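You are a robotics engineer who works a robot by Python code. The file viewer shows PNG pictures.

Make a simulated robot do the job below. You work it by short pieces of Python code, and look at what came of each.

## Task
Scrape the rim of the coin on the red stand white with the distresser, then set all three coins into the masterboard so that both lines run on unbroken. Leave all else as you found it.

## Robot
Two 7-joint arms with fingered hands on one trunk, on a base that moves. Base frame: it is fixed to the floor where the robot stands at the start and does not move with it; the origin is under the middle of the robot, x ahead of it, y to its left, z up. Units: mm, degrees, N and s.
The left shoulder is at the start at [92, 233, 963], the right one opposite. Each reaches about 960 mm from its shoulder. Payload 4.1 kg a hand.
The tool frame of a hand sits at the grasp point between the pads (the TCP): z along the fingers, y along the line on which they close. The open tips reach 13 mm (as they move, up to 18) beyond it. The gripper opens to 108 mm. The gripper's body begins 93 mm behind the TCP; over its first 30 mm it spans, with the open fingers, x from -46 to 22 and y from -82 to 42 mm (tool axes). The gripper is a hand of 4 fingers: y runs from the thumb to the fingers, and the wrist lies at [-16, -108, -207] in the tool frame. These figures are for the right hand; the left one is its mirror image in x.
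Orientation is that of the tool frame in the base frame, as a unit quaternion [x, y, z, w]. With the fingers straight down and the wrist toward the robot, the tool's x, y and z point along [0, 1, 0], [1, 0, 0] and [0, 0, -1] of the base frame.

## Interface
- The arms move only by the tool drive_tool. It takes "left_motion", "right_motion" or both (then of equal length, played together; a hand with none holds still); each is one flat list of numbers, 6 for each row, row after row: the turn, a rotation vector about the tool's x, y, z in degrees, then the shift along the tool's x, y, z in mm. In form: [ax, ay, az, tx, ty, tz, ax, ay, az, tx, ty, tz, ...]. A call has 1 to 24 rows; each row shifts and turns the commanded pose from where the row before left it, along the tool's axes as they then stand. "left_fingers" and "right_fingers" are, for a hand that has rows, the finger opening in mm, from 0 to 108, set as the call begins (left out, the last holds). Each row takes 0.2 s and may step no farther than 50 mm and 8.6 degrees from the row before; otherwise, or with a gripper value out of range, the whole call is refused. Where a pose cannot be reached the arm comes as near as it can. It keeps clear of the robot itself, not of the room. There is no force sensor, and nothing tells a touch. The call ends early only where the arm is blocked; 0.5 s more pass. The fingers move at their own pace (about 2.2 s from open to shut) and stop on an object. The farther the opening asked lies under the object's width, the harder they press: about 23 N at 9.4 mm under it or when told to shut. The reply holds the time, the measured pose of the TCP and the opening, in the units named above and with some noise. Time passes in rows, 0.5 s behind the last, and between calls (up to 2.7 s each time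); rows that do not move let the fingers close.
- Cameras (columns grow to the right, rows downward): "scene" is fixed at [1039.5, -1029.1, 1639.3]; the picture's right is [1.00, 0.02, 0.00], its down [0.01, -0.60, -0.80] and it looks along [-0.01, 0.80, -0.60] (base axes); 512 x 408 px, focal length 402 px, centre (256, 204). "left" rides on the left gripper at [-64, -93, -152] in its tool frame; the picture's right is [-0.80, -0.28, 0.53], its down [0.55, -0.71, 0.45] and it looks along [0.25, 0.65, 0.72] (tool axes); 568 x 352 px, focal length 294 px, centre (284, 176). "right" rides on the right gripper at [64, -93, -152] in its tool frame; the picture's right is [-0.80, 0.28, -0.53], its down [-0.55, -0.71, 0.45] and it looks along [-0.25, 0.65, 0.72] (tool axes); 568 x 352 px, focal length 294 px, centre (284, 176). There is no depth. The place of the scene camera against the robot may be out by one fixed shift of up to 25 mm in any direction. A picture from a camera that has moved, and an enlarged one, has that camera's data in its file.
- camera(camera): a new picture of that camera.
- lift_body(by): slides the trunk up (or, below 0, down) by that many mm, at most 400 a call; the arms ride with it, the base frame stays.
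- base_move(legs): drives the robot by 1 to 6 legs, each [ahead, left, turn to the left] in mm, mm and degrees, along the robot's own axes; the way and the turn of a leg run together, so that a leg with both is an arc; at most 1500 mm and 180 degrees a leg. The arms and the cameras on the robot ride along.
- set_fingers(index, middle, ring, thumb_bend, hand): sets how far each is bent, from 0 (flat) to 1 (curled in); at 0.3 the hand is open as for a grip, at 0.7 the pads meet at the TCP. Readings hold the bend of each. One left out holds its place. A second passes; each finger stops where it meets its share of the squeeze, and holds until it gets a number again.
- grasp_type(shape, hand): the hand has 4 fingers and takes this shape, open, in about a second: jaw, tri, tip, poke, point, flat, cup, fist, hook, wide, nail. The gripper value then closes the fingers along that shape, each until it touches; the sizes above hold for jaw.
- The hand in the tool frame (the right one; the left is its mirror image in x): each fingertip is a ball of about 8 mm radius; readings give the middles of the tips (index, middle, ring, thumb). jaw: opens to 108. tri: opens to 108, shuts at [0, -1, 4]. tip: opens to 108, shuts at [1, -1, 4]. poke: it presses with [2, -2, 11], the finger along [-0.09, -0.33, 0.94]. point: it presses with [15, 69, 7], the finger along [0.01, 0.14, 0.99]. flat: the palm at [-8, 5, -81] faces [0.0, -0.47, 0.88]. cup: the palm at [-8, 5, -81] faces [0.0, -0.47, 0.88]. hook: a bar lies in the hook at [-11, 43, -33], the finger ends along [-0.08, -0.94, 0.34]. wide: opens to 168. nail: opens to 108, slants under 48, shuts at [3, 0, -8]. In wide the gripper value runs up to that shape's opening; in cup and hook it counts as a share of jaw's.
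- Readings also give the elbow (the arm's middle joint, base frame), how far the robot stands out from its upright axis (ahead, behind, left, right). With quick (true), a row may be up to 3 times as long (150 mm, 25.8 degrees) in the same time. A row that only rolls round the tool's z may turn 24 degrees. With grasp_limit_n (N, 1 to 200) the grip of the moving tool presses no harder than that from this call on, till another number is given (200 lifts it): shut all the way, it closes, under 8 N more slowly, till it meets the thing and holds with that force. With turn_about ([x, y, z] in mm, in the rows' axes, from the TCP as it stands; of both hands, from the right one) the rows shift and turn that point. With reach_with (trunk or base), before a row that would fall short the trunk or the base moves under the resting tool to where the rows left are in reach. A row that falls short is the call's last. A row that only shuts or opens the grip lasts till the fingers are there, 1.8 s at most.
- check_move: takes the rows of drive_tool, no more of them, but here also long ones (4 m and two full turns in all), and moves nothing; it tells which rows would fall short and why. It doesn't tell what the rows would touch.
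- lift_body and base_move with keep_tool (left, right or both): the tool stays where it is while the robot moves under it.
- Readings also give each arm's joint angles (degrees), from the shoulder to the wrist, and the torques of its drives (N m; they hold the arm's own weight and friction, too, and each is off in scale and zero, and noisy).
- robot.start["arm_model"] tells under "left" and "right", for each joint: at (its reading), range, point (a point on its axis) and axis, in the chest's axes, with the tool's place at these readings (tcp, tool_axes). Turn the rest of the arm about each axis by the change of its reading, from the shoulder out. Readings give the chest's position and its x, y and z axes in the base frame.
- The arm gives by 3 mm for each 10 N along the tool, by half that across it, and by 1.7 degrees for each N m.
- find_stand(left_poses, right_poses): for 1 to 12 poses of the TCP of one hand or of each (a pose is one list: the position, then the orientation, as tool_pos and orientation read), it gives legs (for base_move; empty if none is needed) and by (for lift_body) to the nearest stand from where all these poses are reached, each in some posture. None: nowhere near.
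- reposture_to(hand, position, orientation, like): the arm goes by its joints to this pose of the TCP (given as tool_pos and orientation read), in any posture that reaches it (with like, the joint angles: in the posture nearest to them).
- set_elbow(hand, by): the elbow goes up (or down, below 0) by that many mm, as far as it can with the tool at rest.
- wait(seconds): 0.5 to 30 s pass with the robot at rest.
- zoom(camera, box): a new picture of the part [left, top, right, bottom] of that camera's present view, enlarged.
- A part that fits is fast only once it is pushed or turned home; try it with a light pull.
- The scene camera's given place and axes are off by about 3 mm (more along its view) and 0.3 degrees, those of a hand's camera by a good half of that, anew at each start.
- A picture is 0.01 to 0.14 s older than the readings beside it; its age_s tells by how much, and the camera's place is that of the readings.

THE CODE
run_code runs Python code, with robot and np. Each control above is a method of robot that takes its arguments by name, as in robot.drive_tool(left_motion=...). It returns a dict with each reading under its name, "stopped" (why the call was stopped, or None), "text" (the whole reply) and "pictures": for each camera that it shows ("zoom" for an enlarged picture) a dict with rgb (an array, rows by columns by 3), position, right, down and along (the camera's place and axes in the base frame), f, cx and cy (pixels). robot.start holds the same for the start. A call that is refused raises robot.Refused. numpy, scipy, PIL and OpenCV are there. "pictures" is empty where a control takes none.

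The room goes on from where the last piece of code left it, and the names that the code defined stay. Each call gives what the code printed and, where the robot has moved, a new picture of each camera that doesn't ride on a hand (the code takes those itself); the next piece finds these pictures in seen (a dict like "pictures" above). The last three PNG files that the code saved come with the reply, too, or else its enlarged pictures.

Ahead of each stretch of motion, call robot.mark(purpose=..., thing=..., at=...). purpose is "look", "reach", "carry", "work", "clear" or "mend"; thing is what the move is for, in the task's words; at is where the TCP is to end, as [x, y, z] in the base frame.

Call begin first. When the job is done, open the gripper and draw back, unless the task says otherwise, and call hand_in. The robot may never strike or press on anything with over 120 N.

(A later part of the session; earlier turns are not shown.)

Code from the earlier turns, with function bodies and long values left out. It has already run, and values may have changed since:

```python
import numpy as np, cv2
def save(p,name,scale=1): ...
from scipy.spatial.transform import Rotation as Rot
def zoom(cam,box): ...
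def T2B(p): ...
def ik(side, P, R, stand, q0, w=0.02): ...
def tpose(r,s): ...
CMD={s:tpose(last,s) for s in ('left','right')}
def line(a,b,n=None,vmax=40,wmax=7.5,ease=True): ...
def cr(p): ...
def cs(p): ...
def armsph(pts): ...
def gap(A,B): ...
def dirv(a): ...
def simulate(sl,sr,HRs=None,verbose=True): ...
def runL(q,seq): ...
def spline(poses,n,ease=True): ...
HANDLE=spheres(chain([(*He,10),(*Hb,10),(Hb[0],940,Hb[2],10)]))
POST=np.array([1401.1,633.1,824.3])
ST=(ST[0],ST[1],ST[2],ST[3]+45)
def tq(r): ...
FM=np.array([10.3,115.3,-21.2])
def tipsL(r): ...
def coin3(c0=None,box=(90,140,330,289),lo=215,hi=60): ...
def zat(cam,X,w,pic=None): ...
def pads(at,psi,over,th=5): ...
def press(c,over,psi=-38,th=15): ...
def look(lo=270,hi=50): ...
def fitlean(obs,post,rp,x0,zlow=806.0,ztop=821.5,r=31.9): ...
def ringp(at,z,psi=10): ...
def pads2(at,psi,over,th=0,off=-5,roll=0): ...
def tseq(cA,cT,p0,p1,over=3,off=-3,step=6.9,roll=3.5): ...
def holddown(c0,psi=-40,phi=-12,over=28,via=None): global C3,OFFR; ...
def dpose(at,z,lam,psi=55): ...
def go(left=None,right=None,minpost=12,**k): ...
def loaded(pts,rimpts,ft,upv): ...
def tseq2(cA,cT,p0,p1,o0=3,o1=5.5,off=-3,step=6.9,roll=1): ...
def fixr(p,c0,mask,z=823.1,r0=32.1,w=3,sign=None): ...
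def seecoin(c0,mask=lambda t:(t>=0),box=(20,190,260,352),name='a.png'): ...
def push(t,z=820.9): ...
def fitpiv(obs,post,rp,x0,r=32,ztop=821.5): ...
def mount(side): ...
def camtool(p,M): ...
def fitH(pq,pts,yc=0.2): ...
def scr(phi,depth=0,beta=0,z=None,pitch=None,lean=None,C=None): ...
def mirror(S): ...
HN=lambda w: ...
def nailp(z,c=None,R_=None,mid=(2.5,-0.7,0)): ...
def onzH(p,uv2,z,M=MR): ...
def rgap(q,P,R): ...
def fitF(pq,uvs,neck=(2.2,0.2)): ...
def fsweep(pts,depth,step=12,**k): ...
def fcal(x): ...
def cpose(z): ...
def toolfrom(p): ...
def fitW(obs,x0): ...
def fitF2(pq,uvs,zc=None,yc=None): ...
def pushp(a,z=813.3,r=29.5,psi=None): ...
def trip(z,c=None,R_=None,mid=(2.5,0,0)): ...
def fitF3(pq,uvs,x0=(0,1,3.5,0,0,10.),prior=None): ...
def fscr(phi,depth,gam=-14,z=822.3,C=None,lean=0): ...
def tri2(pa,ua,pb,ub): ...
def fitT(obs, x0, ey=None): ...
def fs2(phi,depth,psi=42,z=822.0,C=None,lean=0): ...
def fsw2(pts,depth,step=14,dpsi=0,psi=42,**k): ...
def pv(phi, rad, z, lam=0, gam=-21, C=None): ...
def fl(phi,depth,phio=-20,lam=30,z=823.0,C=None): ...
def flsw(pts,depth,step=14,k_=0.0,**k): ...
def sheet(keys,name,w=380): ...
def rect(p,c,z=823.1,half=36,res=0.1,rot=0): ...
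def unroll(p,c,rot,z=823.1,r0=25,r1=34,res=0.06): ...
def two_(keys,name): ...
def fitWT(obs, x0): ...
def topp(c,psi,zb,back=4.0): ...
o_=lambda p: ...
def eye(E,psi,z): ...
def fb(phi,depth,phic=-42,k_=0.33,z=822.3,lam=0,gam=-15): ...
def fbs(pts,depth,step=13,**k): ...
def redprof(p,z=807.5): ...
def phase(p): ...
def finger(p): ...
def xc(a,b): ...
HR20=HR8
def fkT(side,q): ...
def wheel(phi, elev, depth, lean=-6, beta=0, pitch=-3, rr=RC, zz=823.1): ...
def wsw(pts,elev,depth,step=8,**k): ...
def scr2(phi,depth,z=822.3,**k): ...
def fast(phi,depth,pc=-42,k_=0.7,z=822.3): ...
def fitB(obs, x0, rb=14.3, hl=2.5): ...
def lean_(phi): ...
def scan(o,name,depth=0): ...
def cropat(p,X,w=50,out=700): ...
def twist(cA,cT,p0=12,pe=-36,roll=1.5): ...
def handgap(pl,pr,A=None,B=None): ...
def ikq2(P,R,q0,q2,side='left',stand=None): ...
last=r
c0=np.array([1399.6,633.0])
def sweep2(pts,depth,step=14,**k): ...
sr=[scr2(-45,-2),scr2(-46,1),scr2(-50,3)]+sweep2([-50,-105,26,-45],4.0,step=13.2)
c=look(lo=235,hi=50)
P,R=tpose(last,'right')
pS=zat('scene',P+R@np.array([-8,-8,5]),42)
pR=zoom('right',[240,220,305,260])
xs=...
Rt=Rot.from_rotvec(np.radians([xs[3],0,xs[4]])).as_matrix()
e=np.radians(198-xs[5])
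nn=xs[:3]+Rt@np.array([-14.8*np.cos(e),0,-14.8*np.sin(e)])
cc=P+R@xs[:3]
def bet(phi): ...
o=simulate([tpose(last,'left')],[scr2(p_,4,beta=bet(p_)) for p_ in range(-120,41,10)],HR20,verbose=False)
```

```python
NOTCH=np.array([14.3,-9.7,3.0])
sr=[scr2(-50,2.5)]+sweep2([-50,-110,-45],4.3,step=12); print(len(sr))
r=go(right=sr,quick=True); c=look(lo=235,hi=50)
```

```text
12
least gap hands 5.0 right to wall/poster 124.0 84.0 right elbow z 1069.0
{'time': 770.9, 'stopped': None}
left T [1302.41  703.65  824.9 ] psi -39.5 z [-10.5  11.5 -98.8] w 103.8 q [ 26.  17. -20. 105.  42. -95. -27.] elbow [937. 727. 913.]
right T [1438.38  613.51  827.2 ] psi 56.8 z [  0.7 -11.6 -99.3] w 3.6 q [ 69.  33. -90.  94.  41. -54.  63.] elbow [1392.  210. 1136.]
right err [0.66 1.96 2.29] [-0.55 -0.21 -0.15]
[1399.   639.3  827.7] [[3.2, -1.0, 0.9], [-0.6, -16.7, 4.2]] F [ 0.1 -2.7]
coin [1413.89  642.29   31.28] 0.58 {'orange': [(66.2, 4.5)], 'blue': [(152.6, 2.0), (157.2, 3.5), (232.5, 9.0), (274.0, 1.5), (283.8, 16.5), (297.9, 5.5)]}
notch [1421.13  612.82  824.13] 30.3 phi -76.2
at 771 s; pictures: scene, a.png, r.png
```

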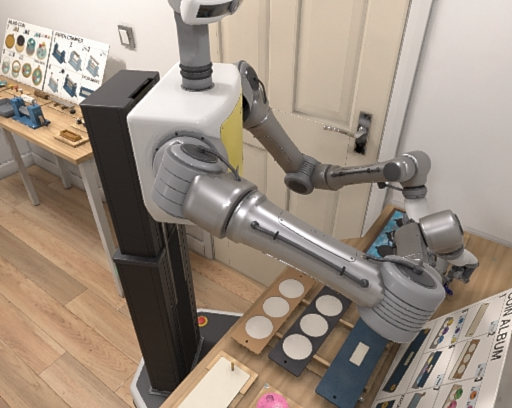

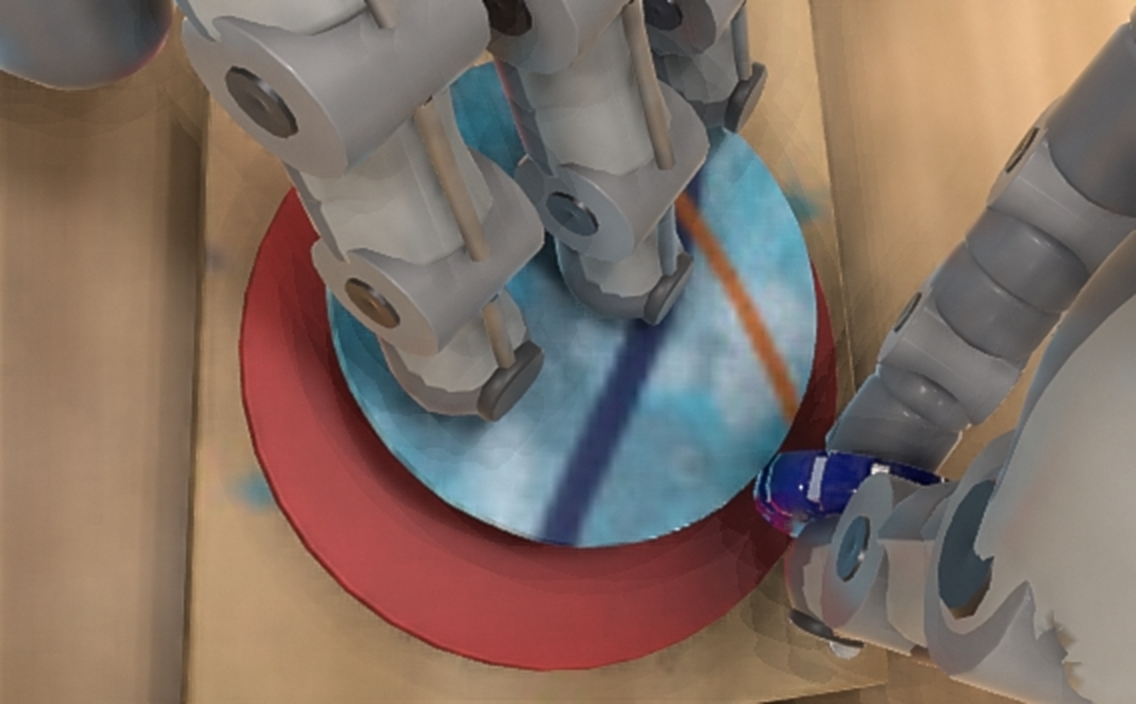

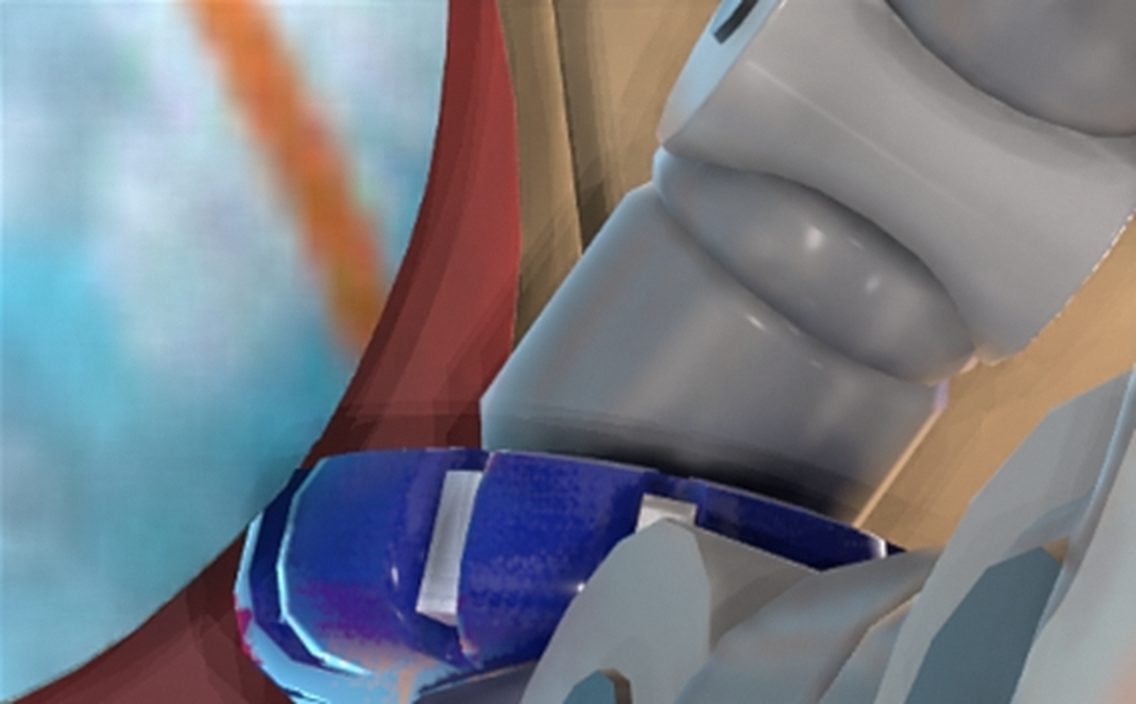

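```python
c,p=coin3(np.array([1397.5,637.5,823.1]),lo=235,hi=50); print(tipsL(last), CMD['left'][0], press(c0,27,-40)[0])
pS=zat('scene',np.array([1415,615,815.]),60); save(pS,'a.png',2)
```

```text
coin [1396.5   638.34   31.92] 0.03 {'orange': [(329.7, 6.0)], 'blue': [(194.7, 13.0), (258.9, 8.0)]}
[[1376.   625.2  834.3]
 [1399.   639.3  827.7]
 [1407.7  662.   834.5]
 [1336.6  655.3  846.2]] [1298.87  703.73  812.36] [1298.87  703.73  812.36]
at 771 s; pictures: a.png
```

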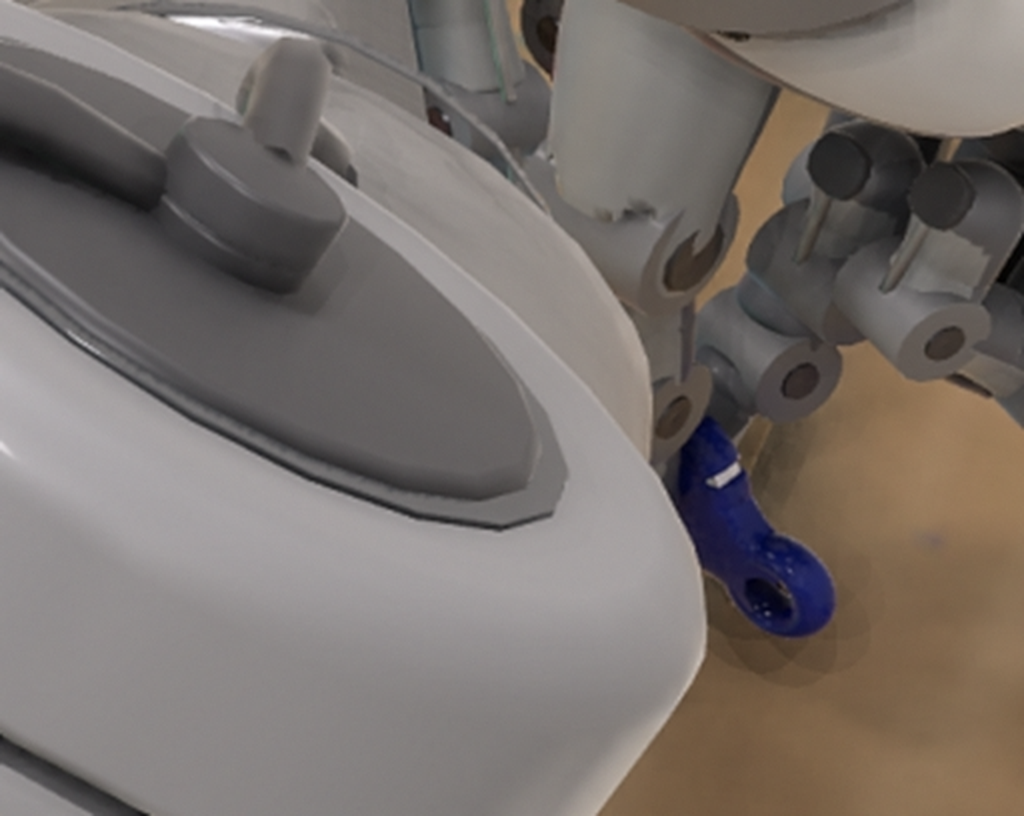

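```python
hp=np.array([1405.0,628.5]); C3=np.array([1401.5,633.0,823.1])
sl=[CMD['left']]+line(CMD['left'],press(hp,31,-40,th=16),n=5)
sr=line(CMD['right'],scr2(-45,-2),n=3)
r=go(left=sl,right=sr); print(tipsL(r)); OFFR=tq(r)
c=look(lo=235,hi=50)
```

```text
least gap hands 37.0 right to wall/poster 119.0 79.0 right elbow z 1135.0
left elbow at end [958 727 921] least gap to wall/handle 107 96 ik err 0
{'time': 773.3, 'stopped': None}
left T [1305.32  701.88  824.6 ] psi -39.5 z [-10.9  12.5 -98.6] w 103.8 q [ 27.  17. -21. 104.  42. -95. -27.] elbow [942. 727. 915.]
right T [1443.31  610.22  825.8 ] psi 57.2 z [  0.8 -11.4 -99.3] w 3.5 q [ 69.  33. -90.  93.  41. -53.  61.] elbow [1388.  205. 1137.]
left err [ 1.59  2.25 14.2 ] [-3.05 -6.05  0.2 ]
right err [0.24 1.61 0.99] [-0.43 -0.19 -0.46]
[[1378.9  623.3  832.9]
 [1402.7  635.7  827.9]
 [1410.7  660.1  833.4]
 [1339.6  653.3  845.3]]
[1402.7  635.7  827.9] [[3.2, -1.0, 0.9], [-0.6, -16.7, 4.2]] F [0. 0.]
coin [1400.35  634.24   31.7 ] 0.05 {'orange': [(181.8, 2.0), (330.4, 5.5)], 'blue': [(194.1, 11.5), (260.0, 8.0)]}
notch [1426.06  609.41  822.74] 35.7 phi -44.0
at 773 s; pictures: scene, a.png, r.png
```

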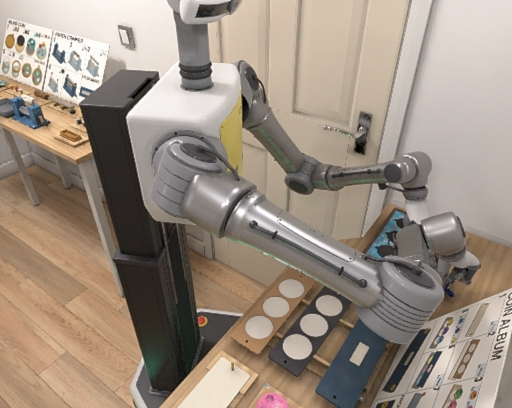

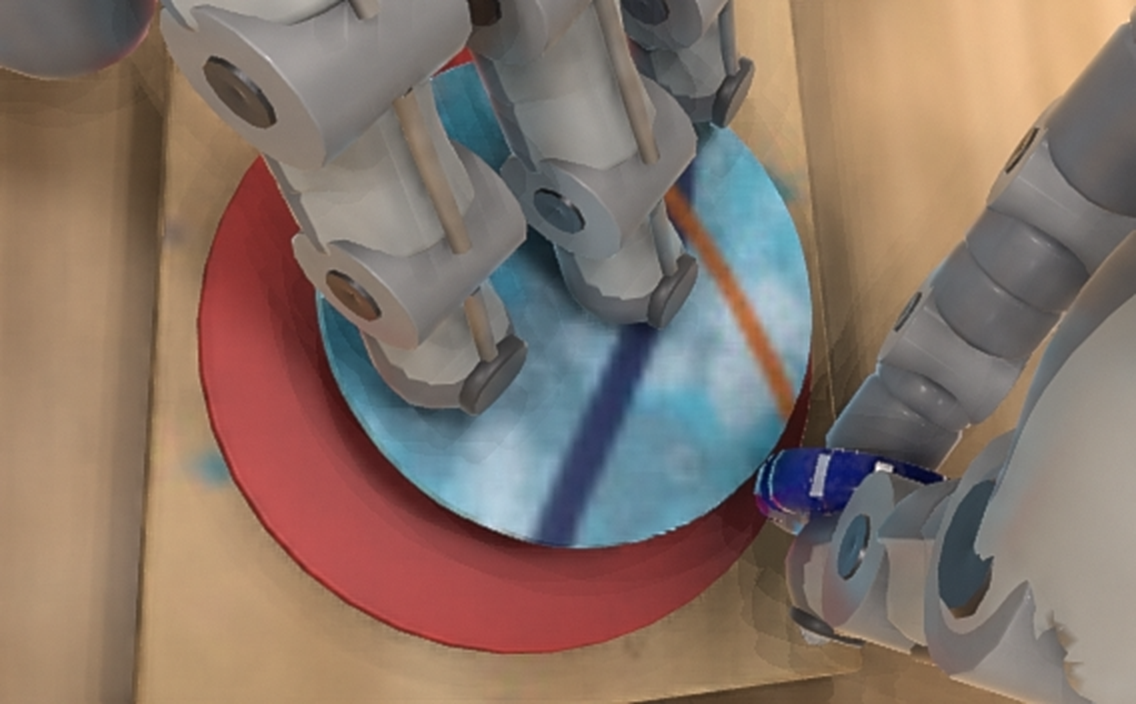

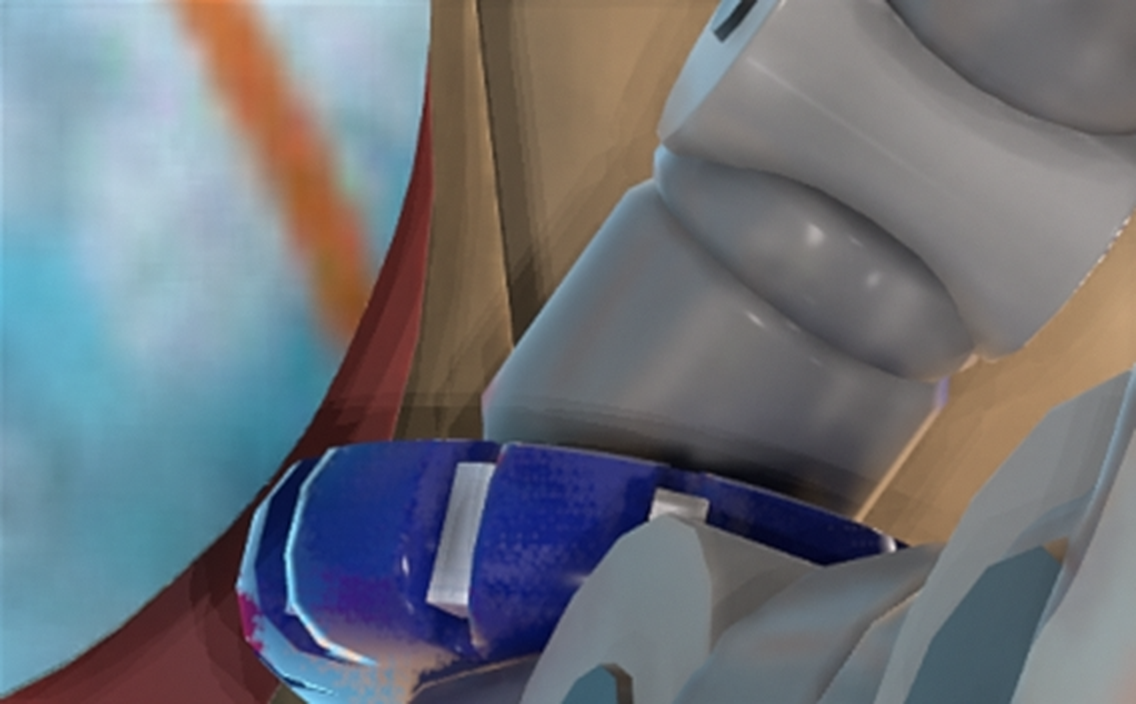

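```python
NOTCH=np.array([15.0,-9.9,3.0]); C3=np.array([1400.2,634.4,823.1]); OFF=np.array([-0.2,-1.5,-0.9])
def phis(pts,step):
    o=[]
    for p0,p1 in zip(pts[:-1],pts[1:]):
        n=int(np.ceil(abs(p1-p0)/step)); t=np.arange(1,n+1)/n; t=0.6*t+0.4*(3*t**2-2*t**3); o+=list(p0+(p1-p0)*t)
    return o
def strokes(pts,depth,step=13.2,ff=2.0,pre=()):
    ph=[p for p,d in pre]+phis(pts,step); ds=[d for p,d in pre]+[depth]*(len(ph)-len(pre))
    sr=[scr2(p,d,z=822.3+float(np.interp(p,[-40,10],[0.1,1.0])),beta=bet(p)) for p,d in zip(ph,ds)]
    sl=[press(hp+ff*max(d,0)/depth*dirv(p)[:2],31,-40,th=16) for p,d in zip(ph,ds)]
    robot.mark(purpose='work',thing='rim of the coin on the red stand',at=list(T2B(sr[-1][0])))
    return go(left=sl,right=sr,quick=True)
r=strokes([-38,20,-45],4.0,pre=[(-45,0.5),(-42,2.5),(-38,3.5)]); c=look(lo=235,hi=50)
```

```text
least gap hands 8.0 right to wall/poster 80.0 49.0 right elbow z 1089.0
left elbow at end [959 726 921] least gap to wall/handle 113 100 ik err 0
{'time': 776.6, 'stopped': None}
left T [1310.1   697.04  825.6 ] psi -40.4 z [-11.3  12.6 -98.6] w 103.8 q [ 27.  17. -21. 104.  42. -96. -27.] elbow [944. 726. 917.]
right T [1443.84  611.56  825.9 ] psi 56.8 z [  1.1 -11.  -99.4] w 4.2 q [ 72.  33. -94.  93.  41. -50.  66.] elbow [1392.  213. 1156.]
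left err [ 4.96 -1.18 15.2 ] [-3.13 -5.65 -0.68]
right err [ 6.01 -1.96  1.36] [-0.2  -0.44 -0.14]
[1405.3  629.1  829.2] [[2.4, 1.6, 1.5], [-0.7, -14.3, 4.2]] F [-9.9  5. ]
coin [1399.67  629.57   31.68] 0.06 {'orange': [(323.1, 6.0)], 'blue': [(190.1, 10.0), (252.6, 7.5)]}
notch [1425.91  611.1   822.73] 32.1 phi -35.1
at 777 s; pictures: scene, a.png, r.png
```

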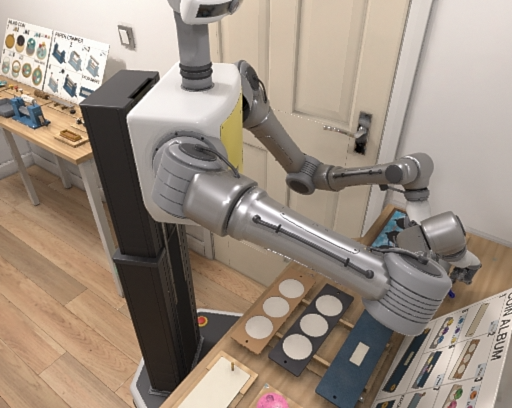

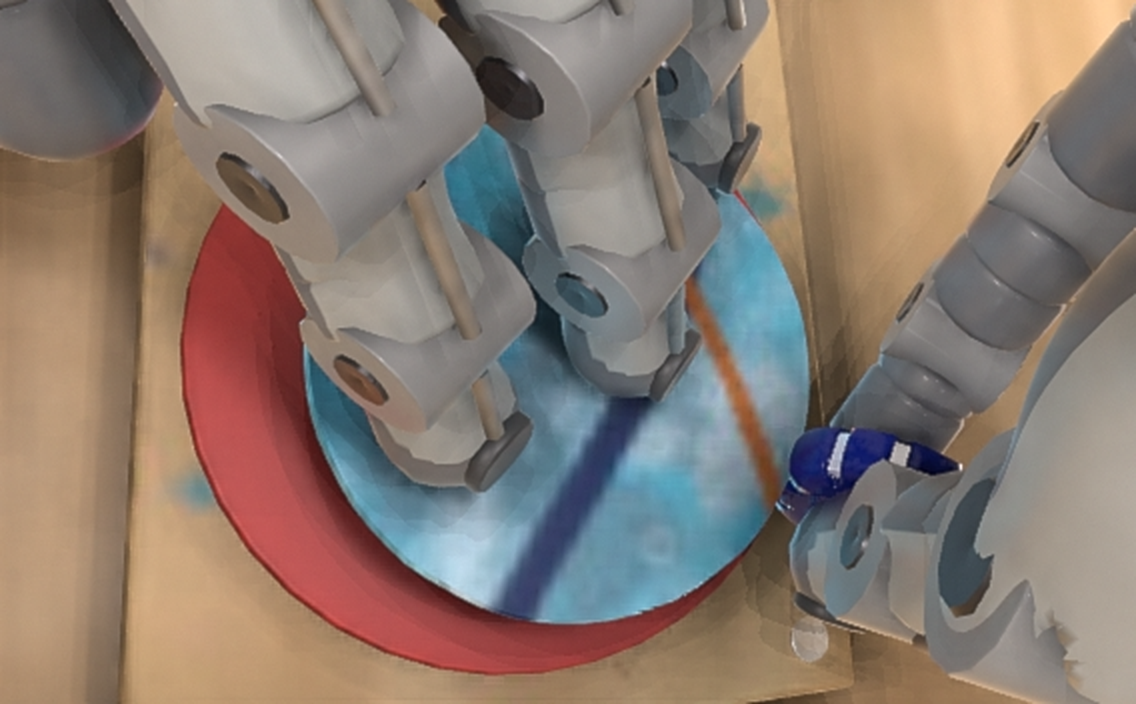

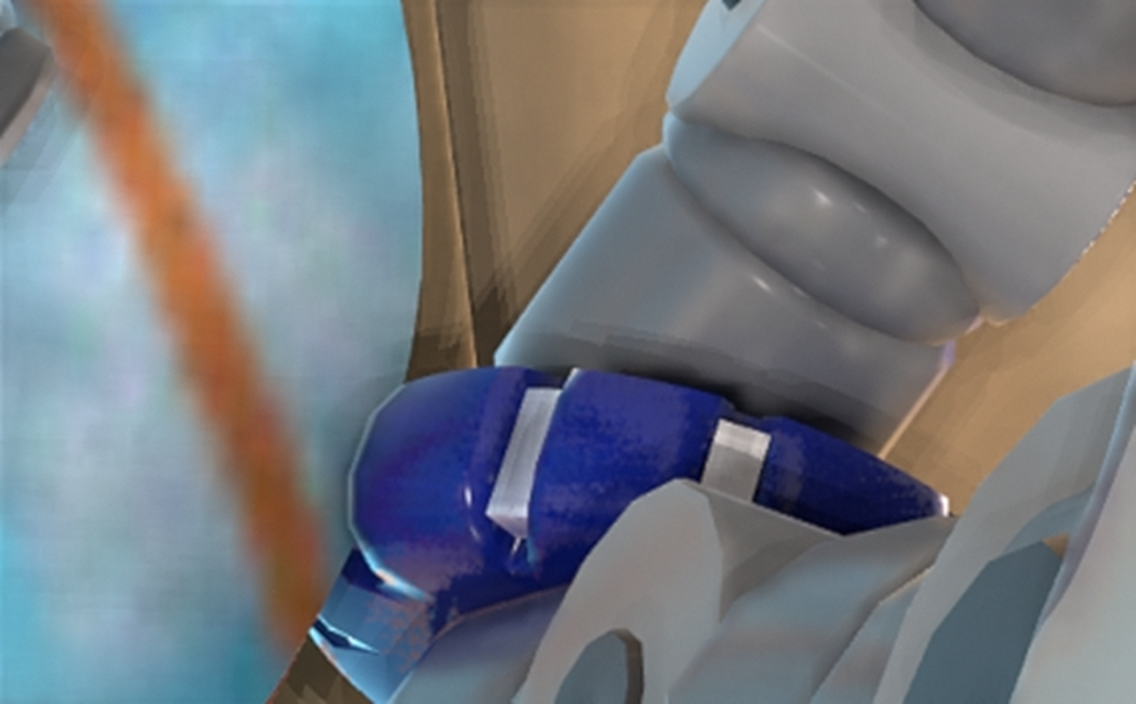

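```python
C3=np.array([1399.0,631.8,823.1])
r=strokes([-50,-102,-40],3.2,ff=0.3,pre=[(-50,3.0)]); c=look(lo=235,hi=50)
```

```text
least gap hands 9.0 right to wall/poster 124.0 81.0 right elbow z 1102.0
left elbow at end [958 727 921] least gap to wall/handle 114 100 ik err 0
{'time': 779.3, 'stopped': None}
left T [1309.6   699.37  824.2 ] psi -39.7 z [-11.1  12.8 -98.6] w 103.8 q [ 27.  17. -21. 104.  42. -95. -26.] elbow [946. 725. 918.]
right T [1441.64  612.11  824.2 ] psi 61.8 z [  2.2 -11.3 -99.3] w 4.1 q [ 73.  33. -95.  93.  43. -47.  61.] elbow [1394.  210. 1162.]
left err [ 5.64 -0.08 13.8 ] [-2.9  -5.88 -0.03]
right err [ 2.85 -1.61 -0.34] [-0.42 -0.54  0.05]
[1408.2  634.3  826.5] [[3.3, -2.1, -0.5], [-0.7, -17.3, 3.8]] F [-6.5 -0. ]
coin [1403.34  633.25   31.98] 0.08 {'orange': [(324.9, 6.5)], 'blue': [(197.1, 15.5), (253.9, 8.0), (311.3, 15.5)]}
notch [1423.82  610.07  821.01] 30.9 phi -48.5
at 779 s; pictures: scene, a.png, r.png
```

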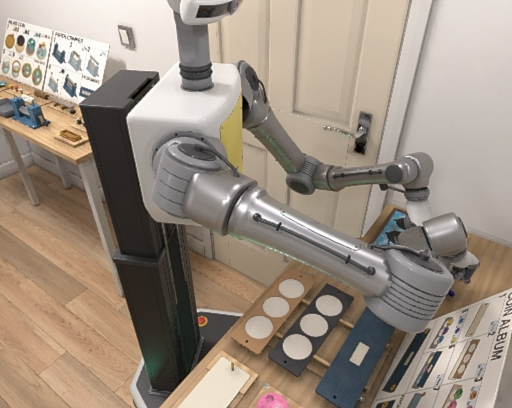

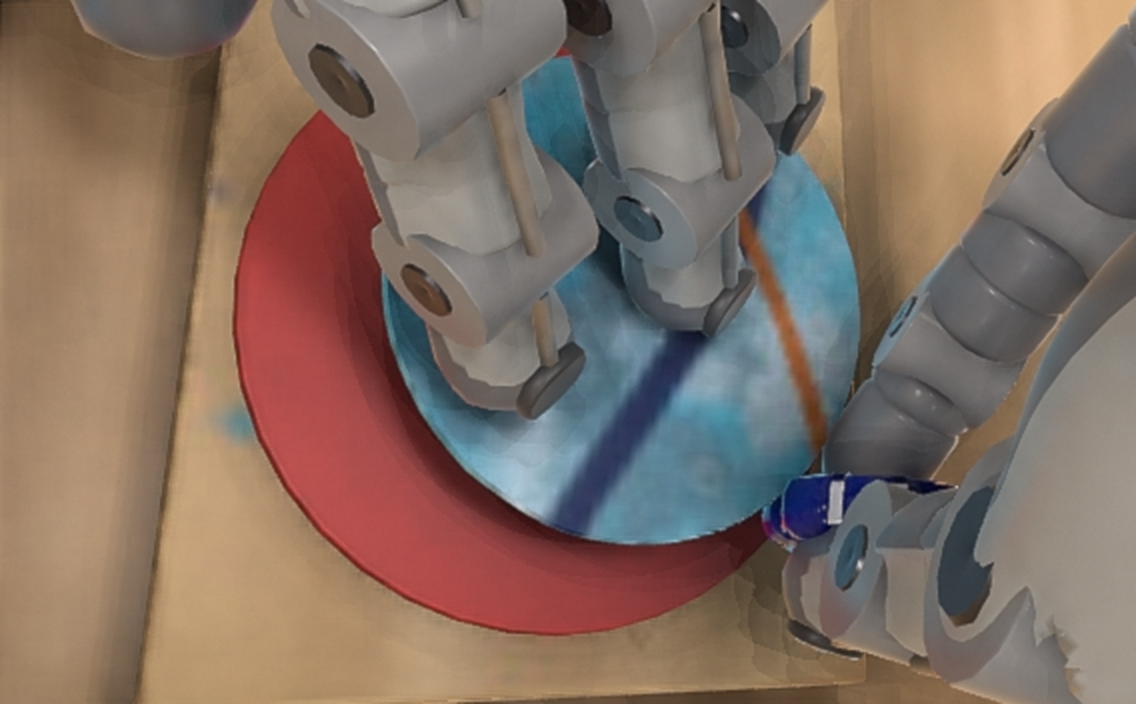

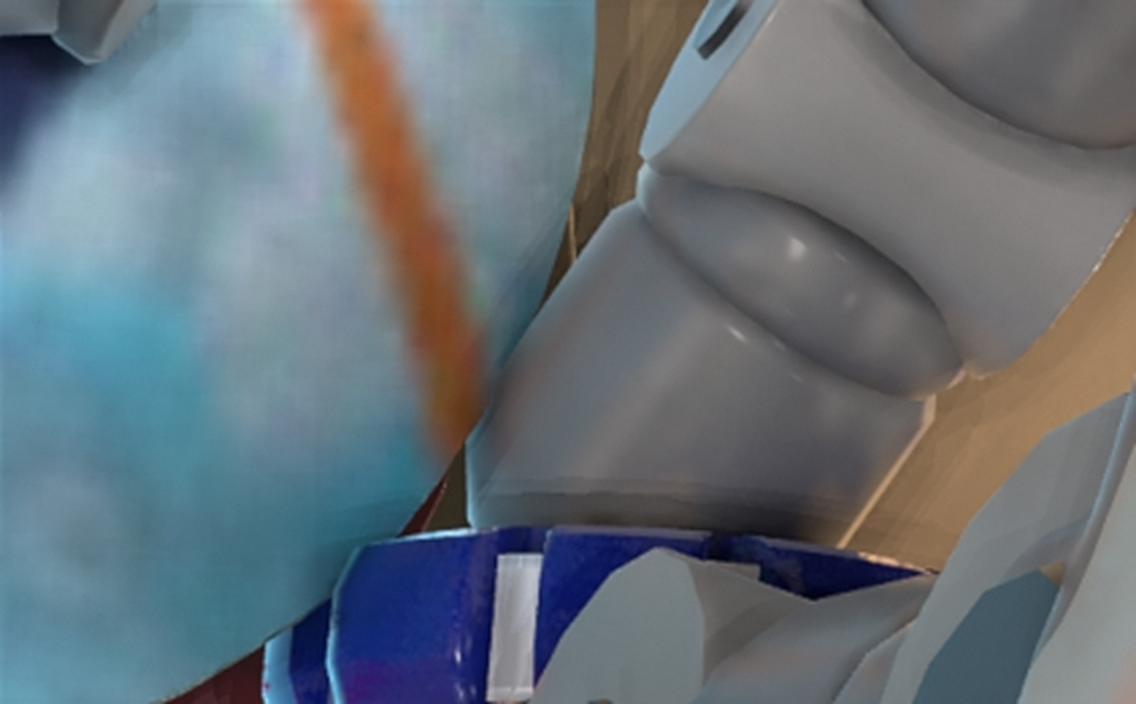

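```python
C3=np.array([1401.8,632.3,823.1]); NOTCH=np.array([13.8,-10.5,3.0])
def strokes2(L):
    sr=[scr2(p,d,z=822.6+float(np.interp(p,[-40,10],[0.1,1.0])),beta=bet(p)) for p,d in L]
    robot.mark(purpose='work',thing='rim of the coin on the red stand',at=list(T2B(sr[-1][0])))
    return go(left=[CMD['left']],right=sr,quick=True)
L=[(-40,-1),(-32,-3),(-14,-3),(4,-3),(16,-2),(20,0.5),(19,2.5)]+[(p,3.0) for p in phis([19,-45],13)]
r=strokes2(L); c=look(lo=235,hi=50)
```

```text
least gap hands 11.0 right to wall/poster 76.0 48.0 right elbow z 1097.0
{'time': 782.3, 'stopped': None}
left T [1309.49  699.17  824.4 ] psi -39.6 z [-11.1  12.5 -98.6] w 103.8 q [ 27.  17. -21. 104.  42. -96. -26.] elbow [944. 728. 918.]
right T [1442.65  611.71  824.8 ] psi 57.0 z [  1.4 -11.4 -99.3] w 3.5 q [ 74.  33. -97.  94.  42. -49.  68.] elbow [1398.  216. 1164.]
left err [ 5.53 -0.28 14.  ] [-3.05 -5.88  0.1 ]
right err [ 3.19 -0.16  0.09] [-0.43 -0.54  0.12]
[1407.3  632.6  826.6] [[2.2, 1.1, 1.2], [0.1, -14.2, 3.3]] F [-4.3  1.9]
coin [1402.55  632.81   32.08] 0.06 {'orange': [(323.4, 6.5)], 'blue': [(191.6, 13.0), (252.3, 8.0), (312.9, 3.5), (316.4, 1.5)]}
notch [1425.4   610.01  821.74] 32.3 phi -44.9
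at 782 s; pictures: scene, a.png, r.png
```

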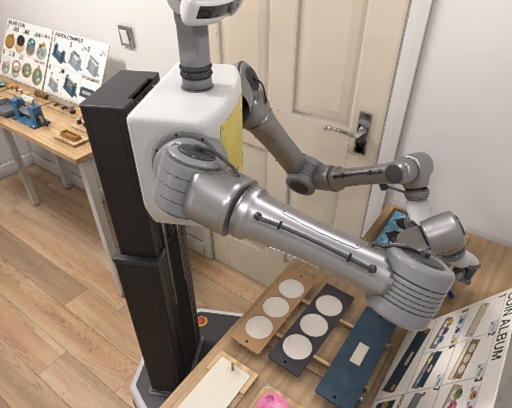

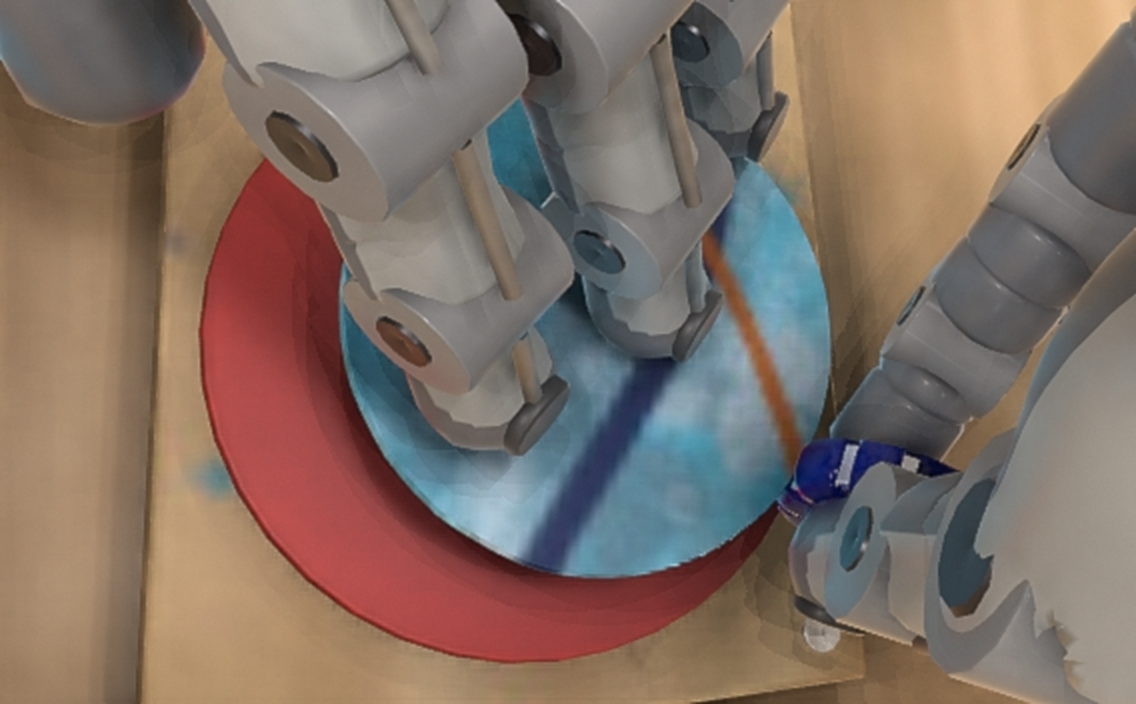

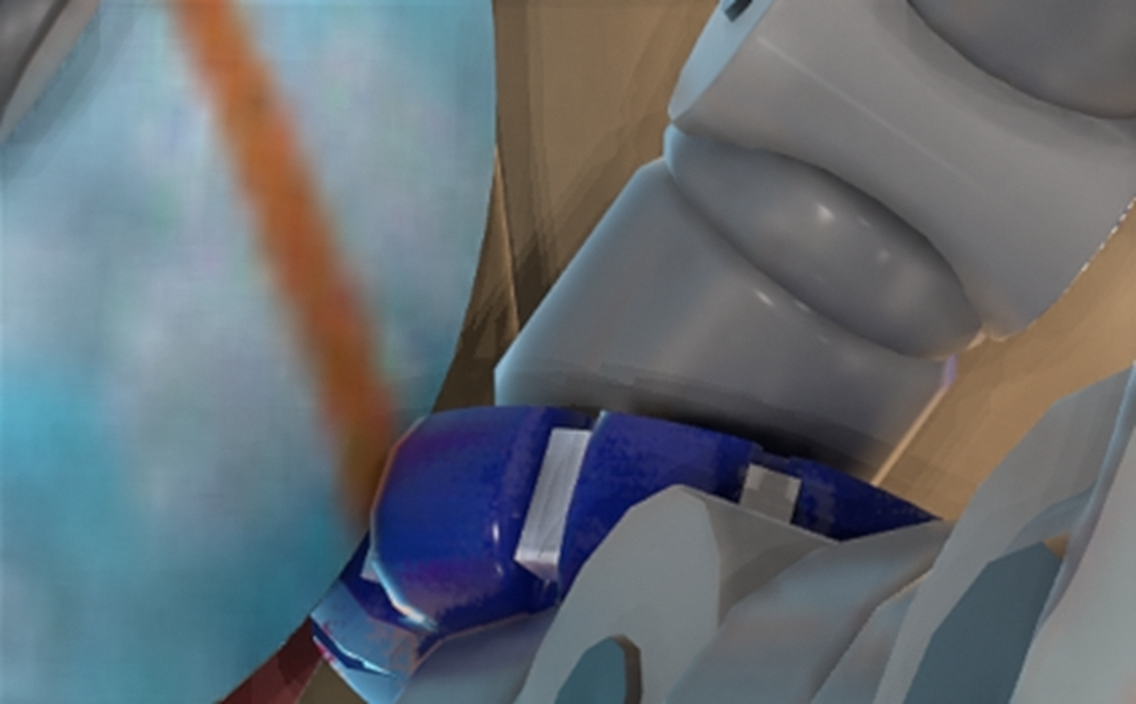

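```python
L=[(p,3.2) for p in phis([-45,-103],12)]+[(-103,0),(-98,-5)]
r=strokes2(L); print(r['right_fingertips'],tipsL(r)[1])
wait_=scr(-45,-32,z=830,C=np.r_[POST[:2],823.1])
ov=[31,29,27,24,21,18,15,12,9.5,7,5,3,1,-2,-5]
sl=[press(hp+np.array([1.5,0.5])*min(1,i/4),o_,-40,th=16) for i,o_ in enumerate(ov)]
sr=spline([CMD['right'],scr2(-85,-14,z=826),wait_],9)
robot.mark(purpose='clear',thing='coin on the red stand',at=list(T2B(sl[-1][0])))
r=go(left=sl,right=sr); print(tipsL(r),r['left_bend'],r['right_fingertips'])
c=seecoin((1400.5,633.5),mask=lambda t:(t>200)|(t<30),box=(40,140,280,289))
```

```text
least gap hands 7.0 right to wall/poster 125.0 95.0 right elbow z 1114.0
{'time': 784.9, 'stopped': None}
left T [1309.49  699.17  824.3 ] psi -39.7 z [-11.3  12.4 -98.6] w 103.8 q [ 28.  17. -21. 104.  42. -96. -26.] elbow [944. 728. 918.]
right T [1409.72  582.65  824.  ] psi 8.7 z [ -7.7  -3.2 -99.7] w 3.5 q [ 67.  28. -89. 100.  37. -85. 112.] elbow [1380.  230. 1120.]
left err [ 5.53 -0.28 13.9 ] [-3.14 -5.78  0.01]
right err [ 0.59  0.55 -0.11] [-0.09 -0.37  0.01]
[[2.2, 1.1, 1.2], [-9.7, -1.5, -63.4], [-26.5, -3.5, -70.5], [0.1, -14.2, 3.3]] [1407.   633.4  826.8]
least gap hands 30.0 right to wall/poster 98.0 65.0 right elbow z 1121.0
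left elbow at end [974 731 932] least gap to wall/handle 114 95 ik err 0
{'time': 789.2, 'stopped': None}
left T [1310.23  695.8   845.3 ] psi -40.1 z [-21.4  17.7 -96.1] w 103.8 q [  32.   16.  -23.  103.   42. -103.  -22.] elbow [972. 733. 934.]
right T [1463.13  591.08  834.5 ] psi 57.5 z [  0.6 -11.4 -99.3] w 3.5 q [ 74.  37. -96.  95.  43. -48.  64.] elbow [1399.  196. 1174.]
left err [-0.27 -0.31 -1.1 ] [-0.    0.2  -0.04]
right err [-0.55  1.45  1.59] [-0.44 -0.07 -0.22]
[[1383.8  616.8  841.4]
 [1405.4  630.5  833.2]
 [1415.6  653.5  840.3]
 [1346.2  646.1  859.5]] [0.0, 0.0, 0.0, 0.3] [[2.2, 1.1, 1.2], [-9.7, -1.5, -63.4], [-26.5, -3.5, -70.5], [-0.9, -14.9, 3.8]]
[1398.97  632.4 ] 0.08 60 {'orange': [(324.9, 6.5)], 'blue': [(254.0, 8.0)]}
at 789 s; pictures: scene, a.png
```

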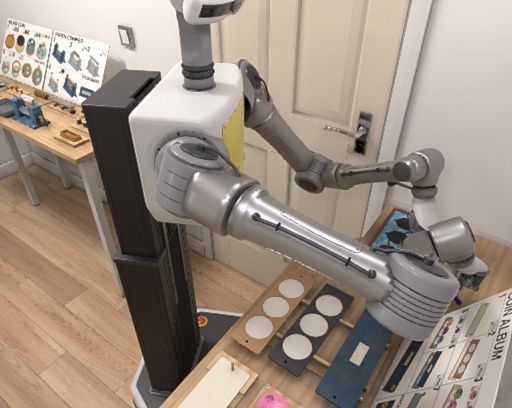

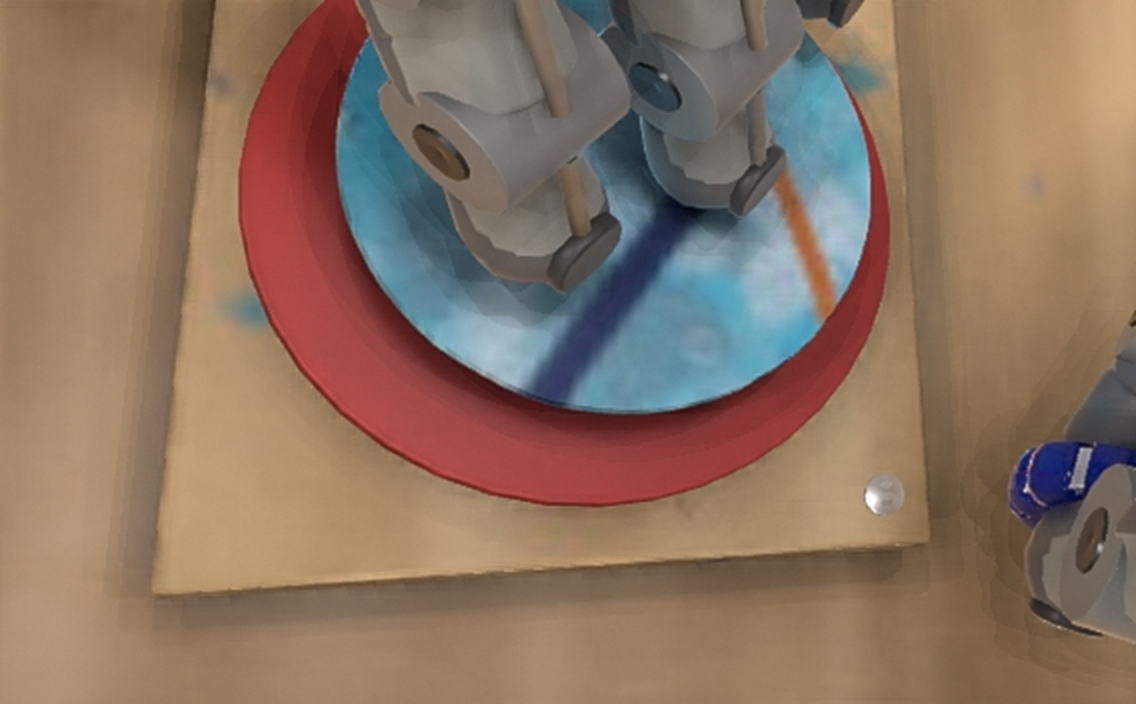

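```python
cA=np.array([1399.5,632.4]); cT=np.array([1400.5,631.0])
sl=line(CMD['left'],pads2(cA,-2,-9,off=-3,roll=1.5),n=7)
print([round((p[0]+p[1]@FM)[2],1) for p in sl], simulate(sl,[CMD['right']],HR20,verbose=False)[:,0].min())
robot.mark(purpose='reach',thing='coin on the red stand',at=list(T2B(pads2(cA,-2,3.3,off=-3,roll=1.5)[0])))
r=go(left=sl)
r=robot.set_fingers(hand='left',middle=0,index=0.10,ring=0.09); last=r; print(tipsL(r),r['left_bend'])
print(runL(np.array(last['left_joint angles']),tseq2(cA,cT,-2,-39,3,4.5))[-1])
```

```text
[np.float64(835.9), np.float64(837.4), np.float64(839.2), np.float64(841.1), np.float64(842.9), np.float64(844.4), np.float64(845.3)] 36.88087772322288
left elbow at end [900 620 864] least gap to wall/handle 124 102 ik err 0
{'time': 791.1, 'stopped': None}
left T [1301.52  625.14  824.1 ] psi -2.1 z [   0.    3. -100.] w 103.8 q [ 17.  13. -34. 117.  11. -86.  16.] elbow [890. 676. 878.]
right T [1463.63  591.06  834.3 ] psi 57.5 z [  0.6 -11.4 -99.3] w 3.1 q [ 74.  37. -96.  95.  44. -48.  64.] elbow [1399.  192. 1172.]
left err [-0.47 -0.06  0.28] [ 0.19  0.04 -0.11]
[[1399.   608.7  843.4]
 [1415.6  631.3  844.9]
 [1402.6  653.1  844.6]
 [1354.2  607.2  854.1]] [0.05, 0.0, 0.04, 0.3]
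[ 26  26 -29 106  51 -77 -21   0 911 775 931  84  62]
at 792 s; pictures: scene
```

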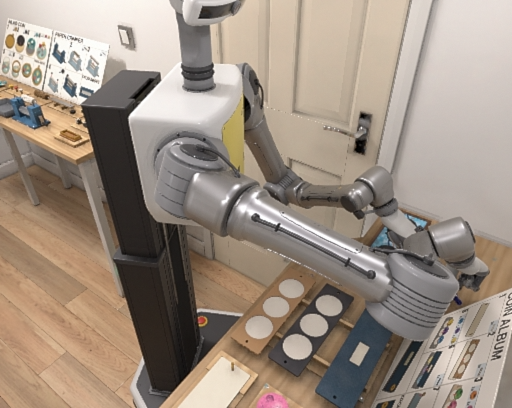

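```python
robot.mark(purpose='work',thing='coin on the red stand',at=list(T2B(pads2(cT,-39,-6,off=-3,roll=1.5)[0])))
c=twist(cA,cT,p0=-2,pe=-39)
print(gap(armsph(ik('left',*tpose(last,'left'),ST,np.array(last['left_joint angles']))[2]),HANDLE))
```

```text
39.0
left elbow at end [912 778 933] least gap to wall/handle 81 59 ik err 0
{'time': 795.3, 'stopped': None}
left T [1318.21  684.54  820.6 ] psi -38.9 z [   1.4    2.1 -100. ] w 28.2 q [ 27.  28. -30. 108.  52. -77. -19.] elbow [907. 786. 942.]
right T [1463.41  591.39  834.3 ] psi 57.5 z [  0.6 -11.4 -99.3] w 3.1 q [ 74.  37. -96.  95.  43. -48.  64.] elbow [1399.  192. 1172.]
left err [-0.07  0.61 -0.22] [0.02 0.17 0.07]
-39 [[1384.6  616.6  835.9]
 [1413.5  621.5  841. ]
 [1416.1  646.6  840.6]
 [1349.8  638.9  850.3]] [0.07, 0.0, 0.04, 0.3]
[1401.44  630.26] 0.06 62 {'orange': [(186.6, 4.0), (296.6, 6.0)], 'blue': [(25.6, 3.5), (135.4, 2.5), (195.1, 6.0), (225.3, 8.0)]}
52.00016516038744
at 795 s; pictures: scene, a.png
```

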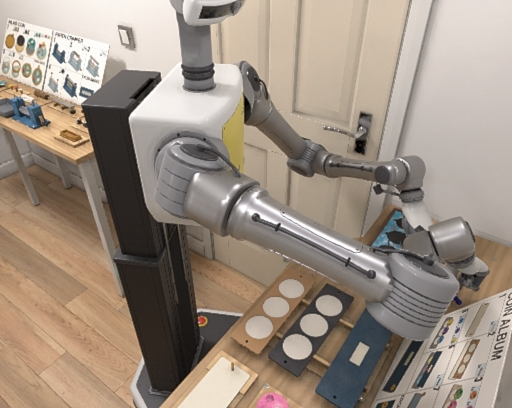

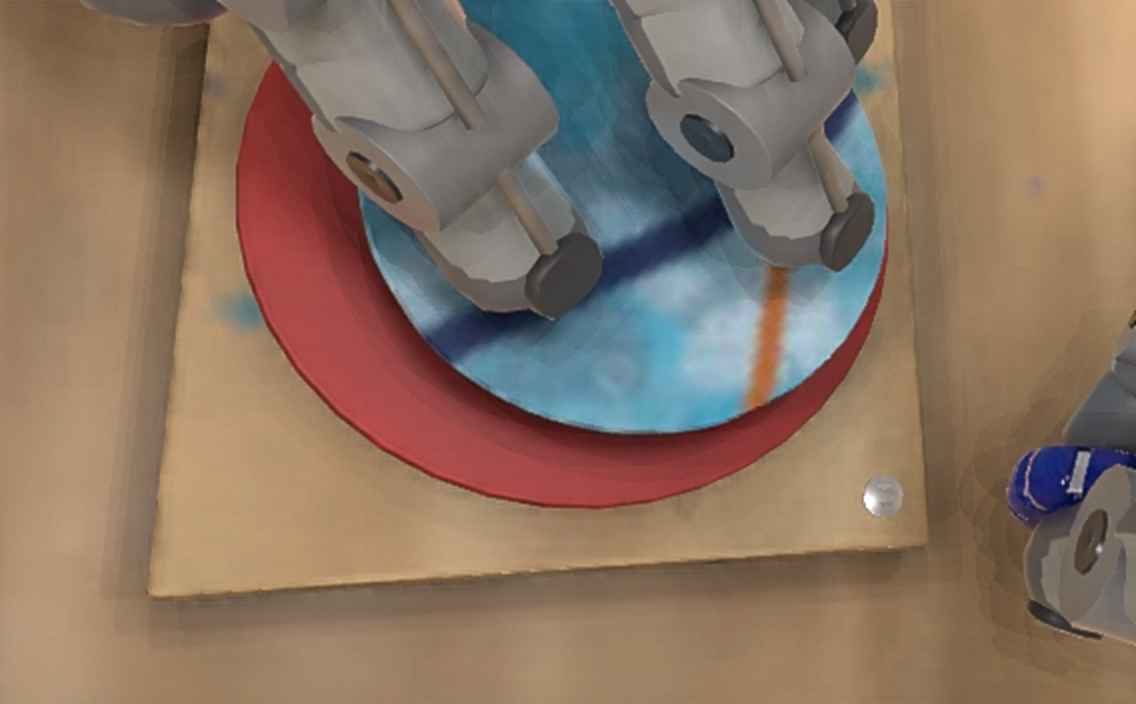

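```python
r=robot.set_fingers(hand='left',ring=0.11); last=r; print(tipsL(r),r['left_bend'])
cA=np.array([1401.2,630.6]); cT=np.array([1400.5,631.5])
c=twist(cA,cT,p0=0,pe=-40)
print(gap(armsph(ik('left',*tpose(last,'left'),ST,np.array(last['left_joint angles']))[2]),HANDLE))
```

```text
[[1384.6  616.5  835.6]
 [1413.5  621.3  840.6]
 [1414.9  647.3  837.4]
 [1349.8  638.8  850. ]] [0.07, 0.0, 0.06, 0.3]
33.0
left elbow at end [913 782 936] least gap to wall/handle 77 55 ik err 0
{'time': 800.1, 'stopped': None}
left T [1319.85  686.39  820.3 ] psi -40.1 z [   2.     2.3 -100. ] w 28.3 q [ 28.  30. -32. 108.  54. -75. -19.] elbow [908. 795. 947.]
right T [1463.41  591.39  834.3 ] psi 57.5 z [  0.6 -11.4 -99.3] w 3.1 q [ 74.  37. -96.  95.  43. -48.  64.] elbow [1399.  192. 1172.]
left err [ 0.63  0.54 -0.52] [ 0.18 -0.15 -0.1 ]
-40 [[1384.8  617.1  835.8]
 [1413.7  621.3  841. ]
 [1413.3  650.1  836.2]
 [1350.4  640.   850. ]] [0.07, 0.0, 0.08, 0.3]
[1399.06  632.45] 0.1 63 {'orange': [(19.5, 4.0), (186.3, 5.0), (260.4, 5.5)], 'blue': [(198.0, 14.5)]}
40.92681264310495
at 800 s; pictures: scene, a.png
```

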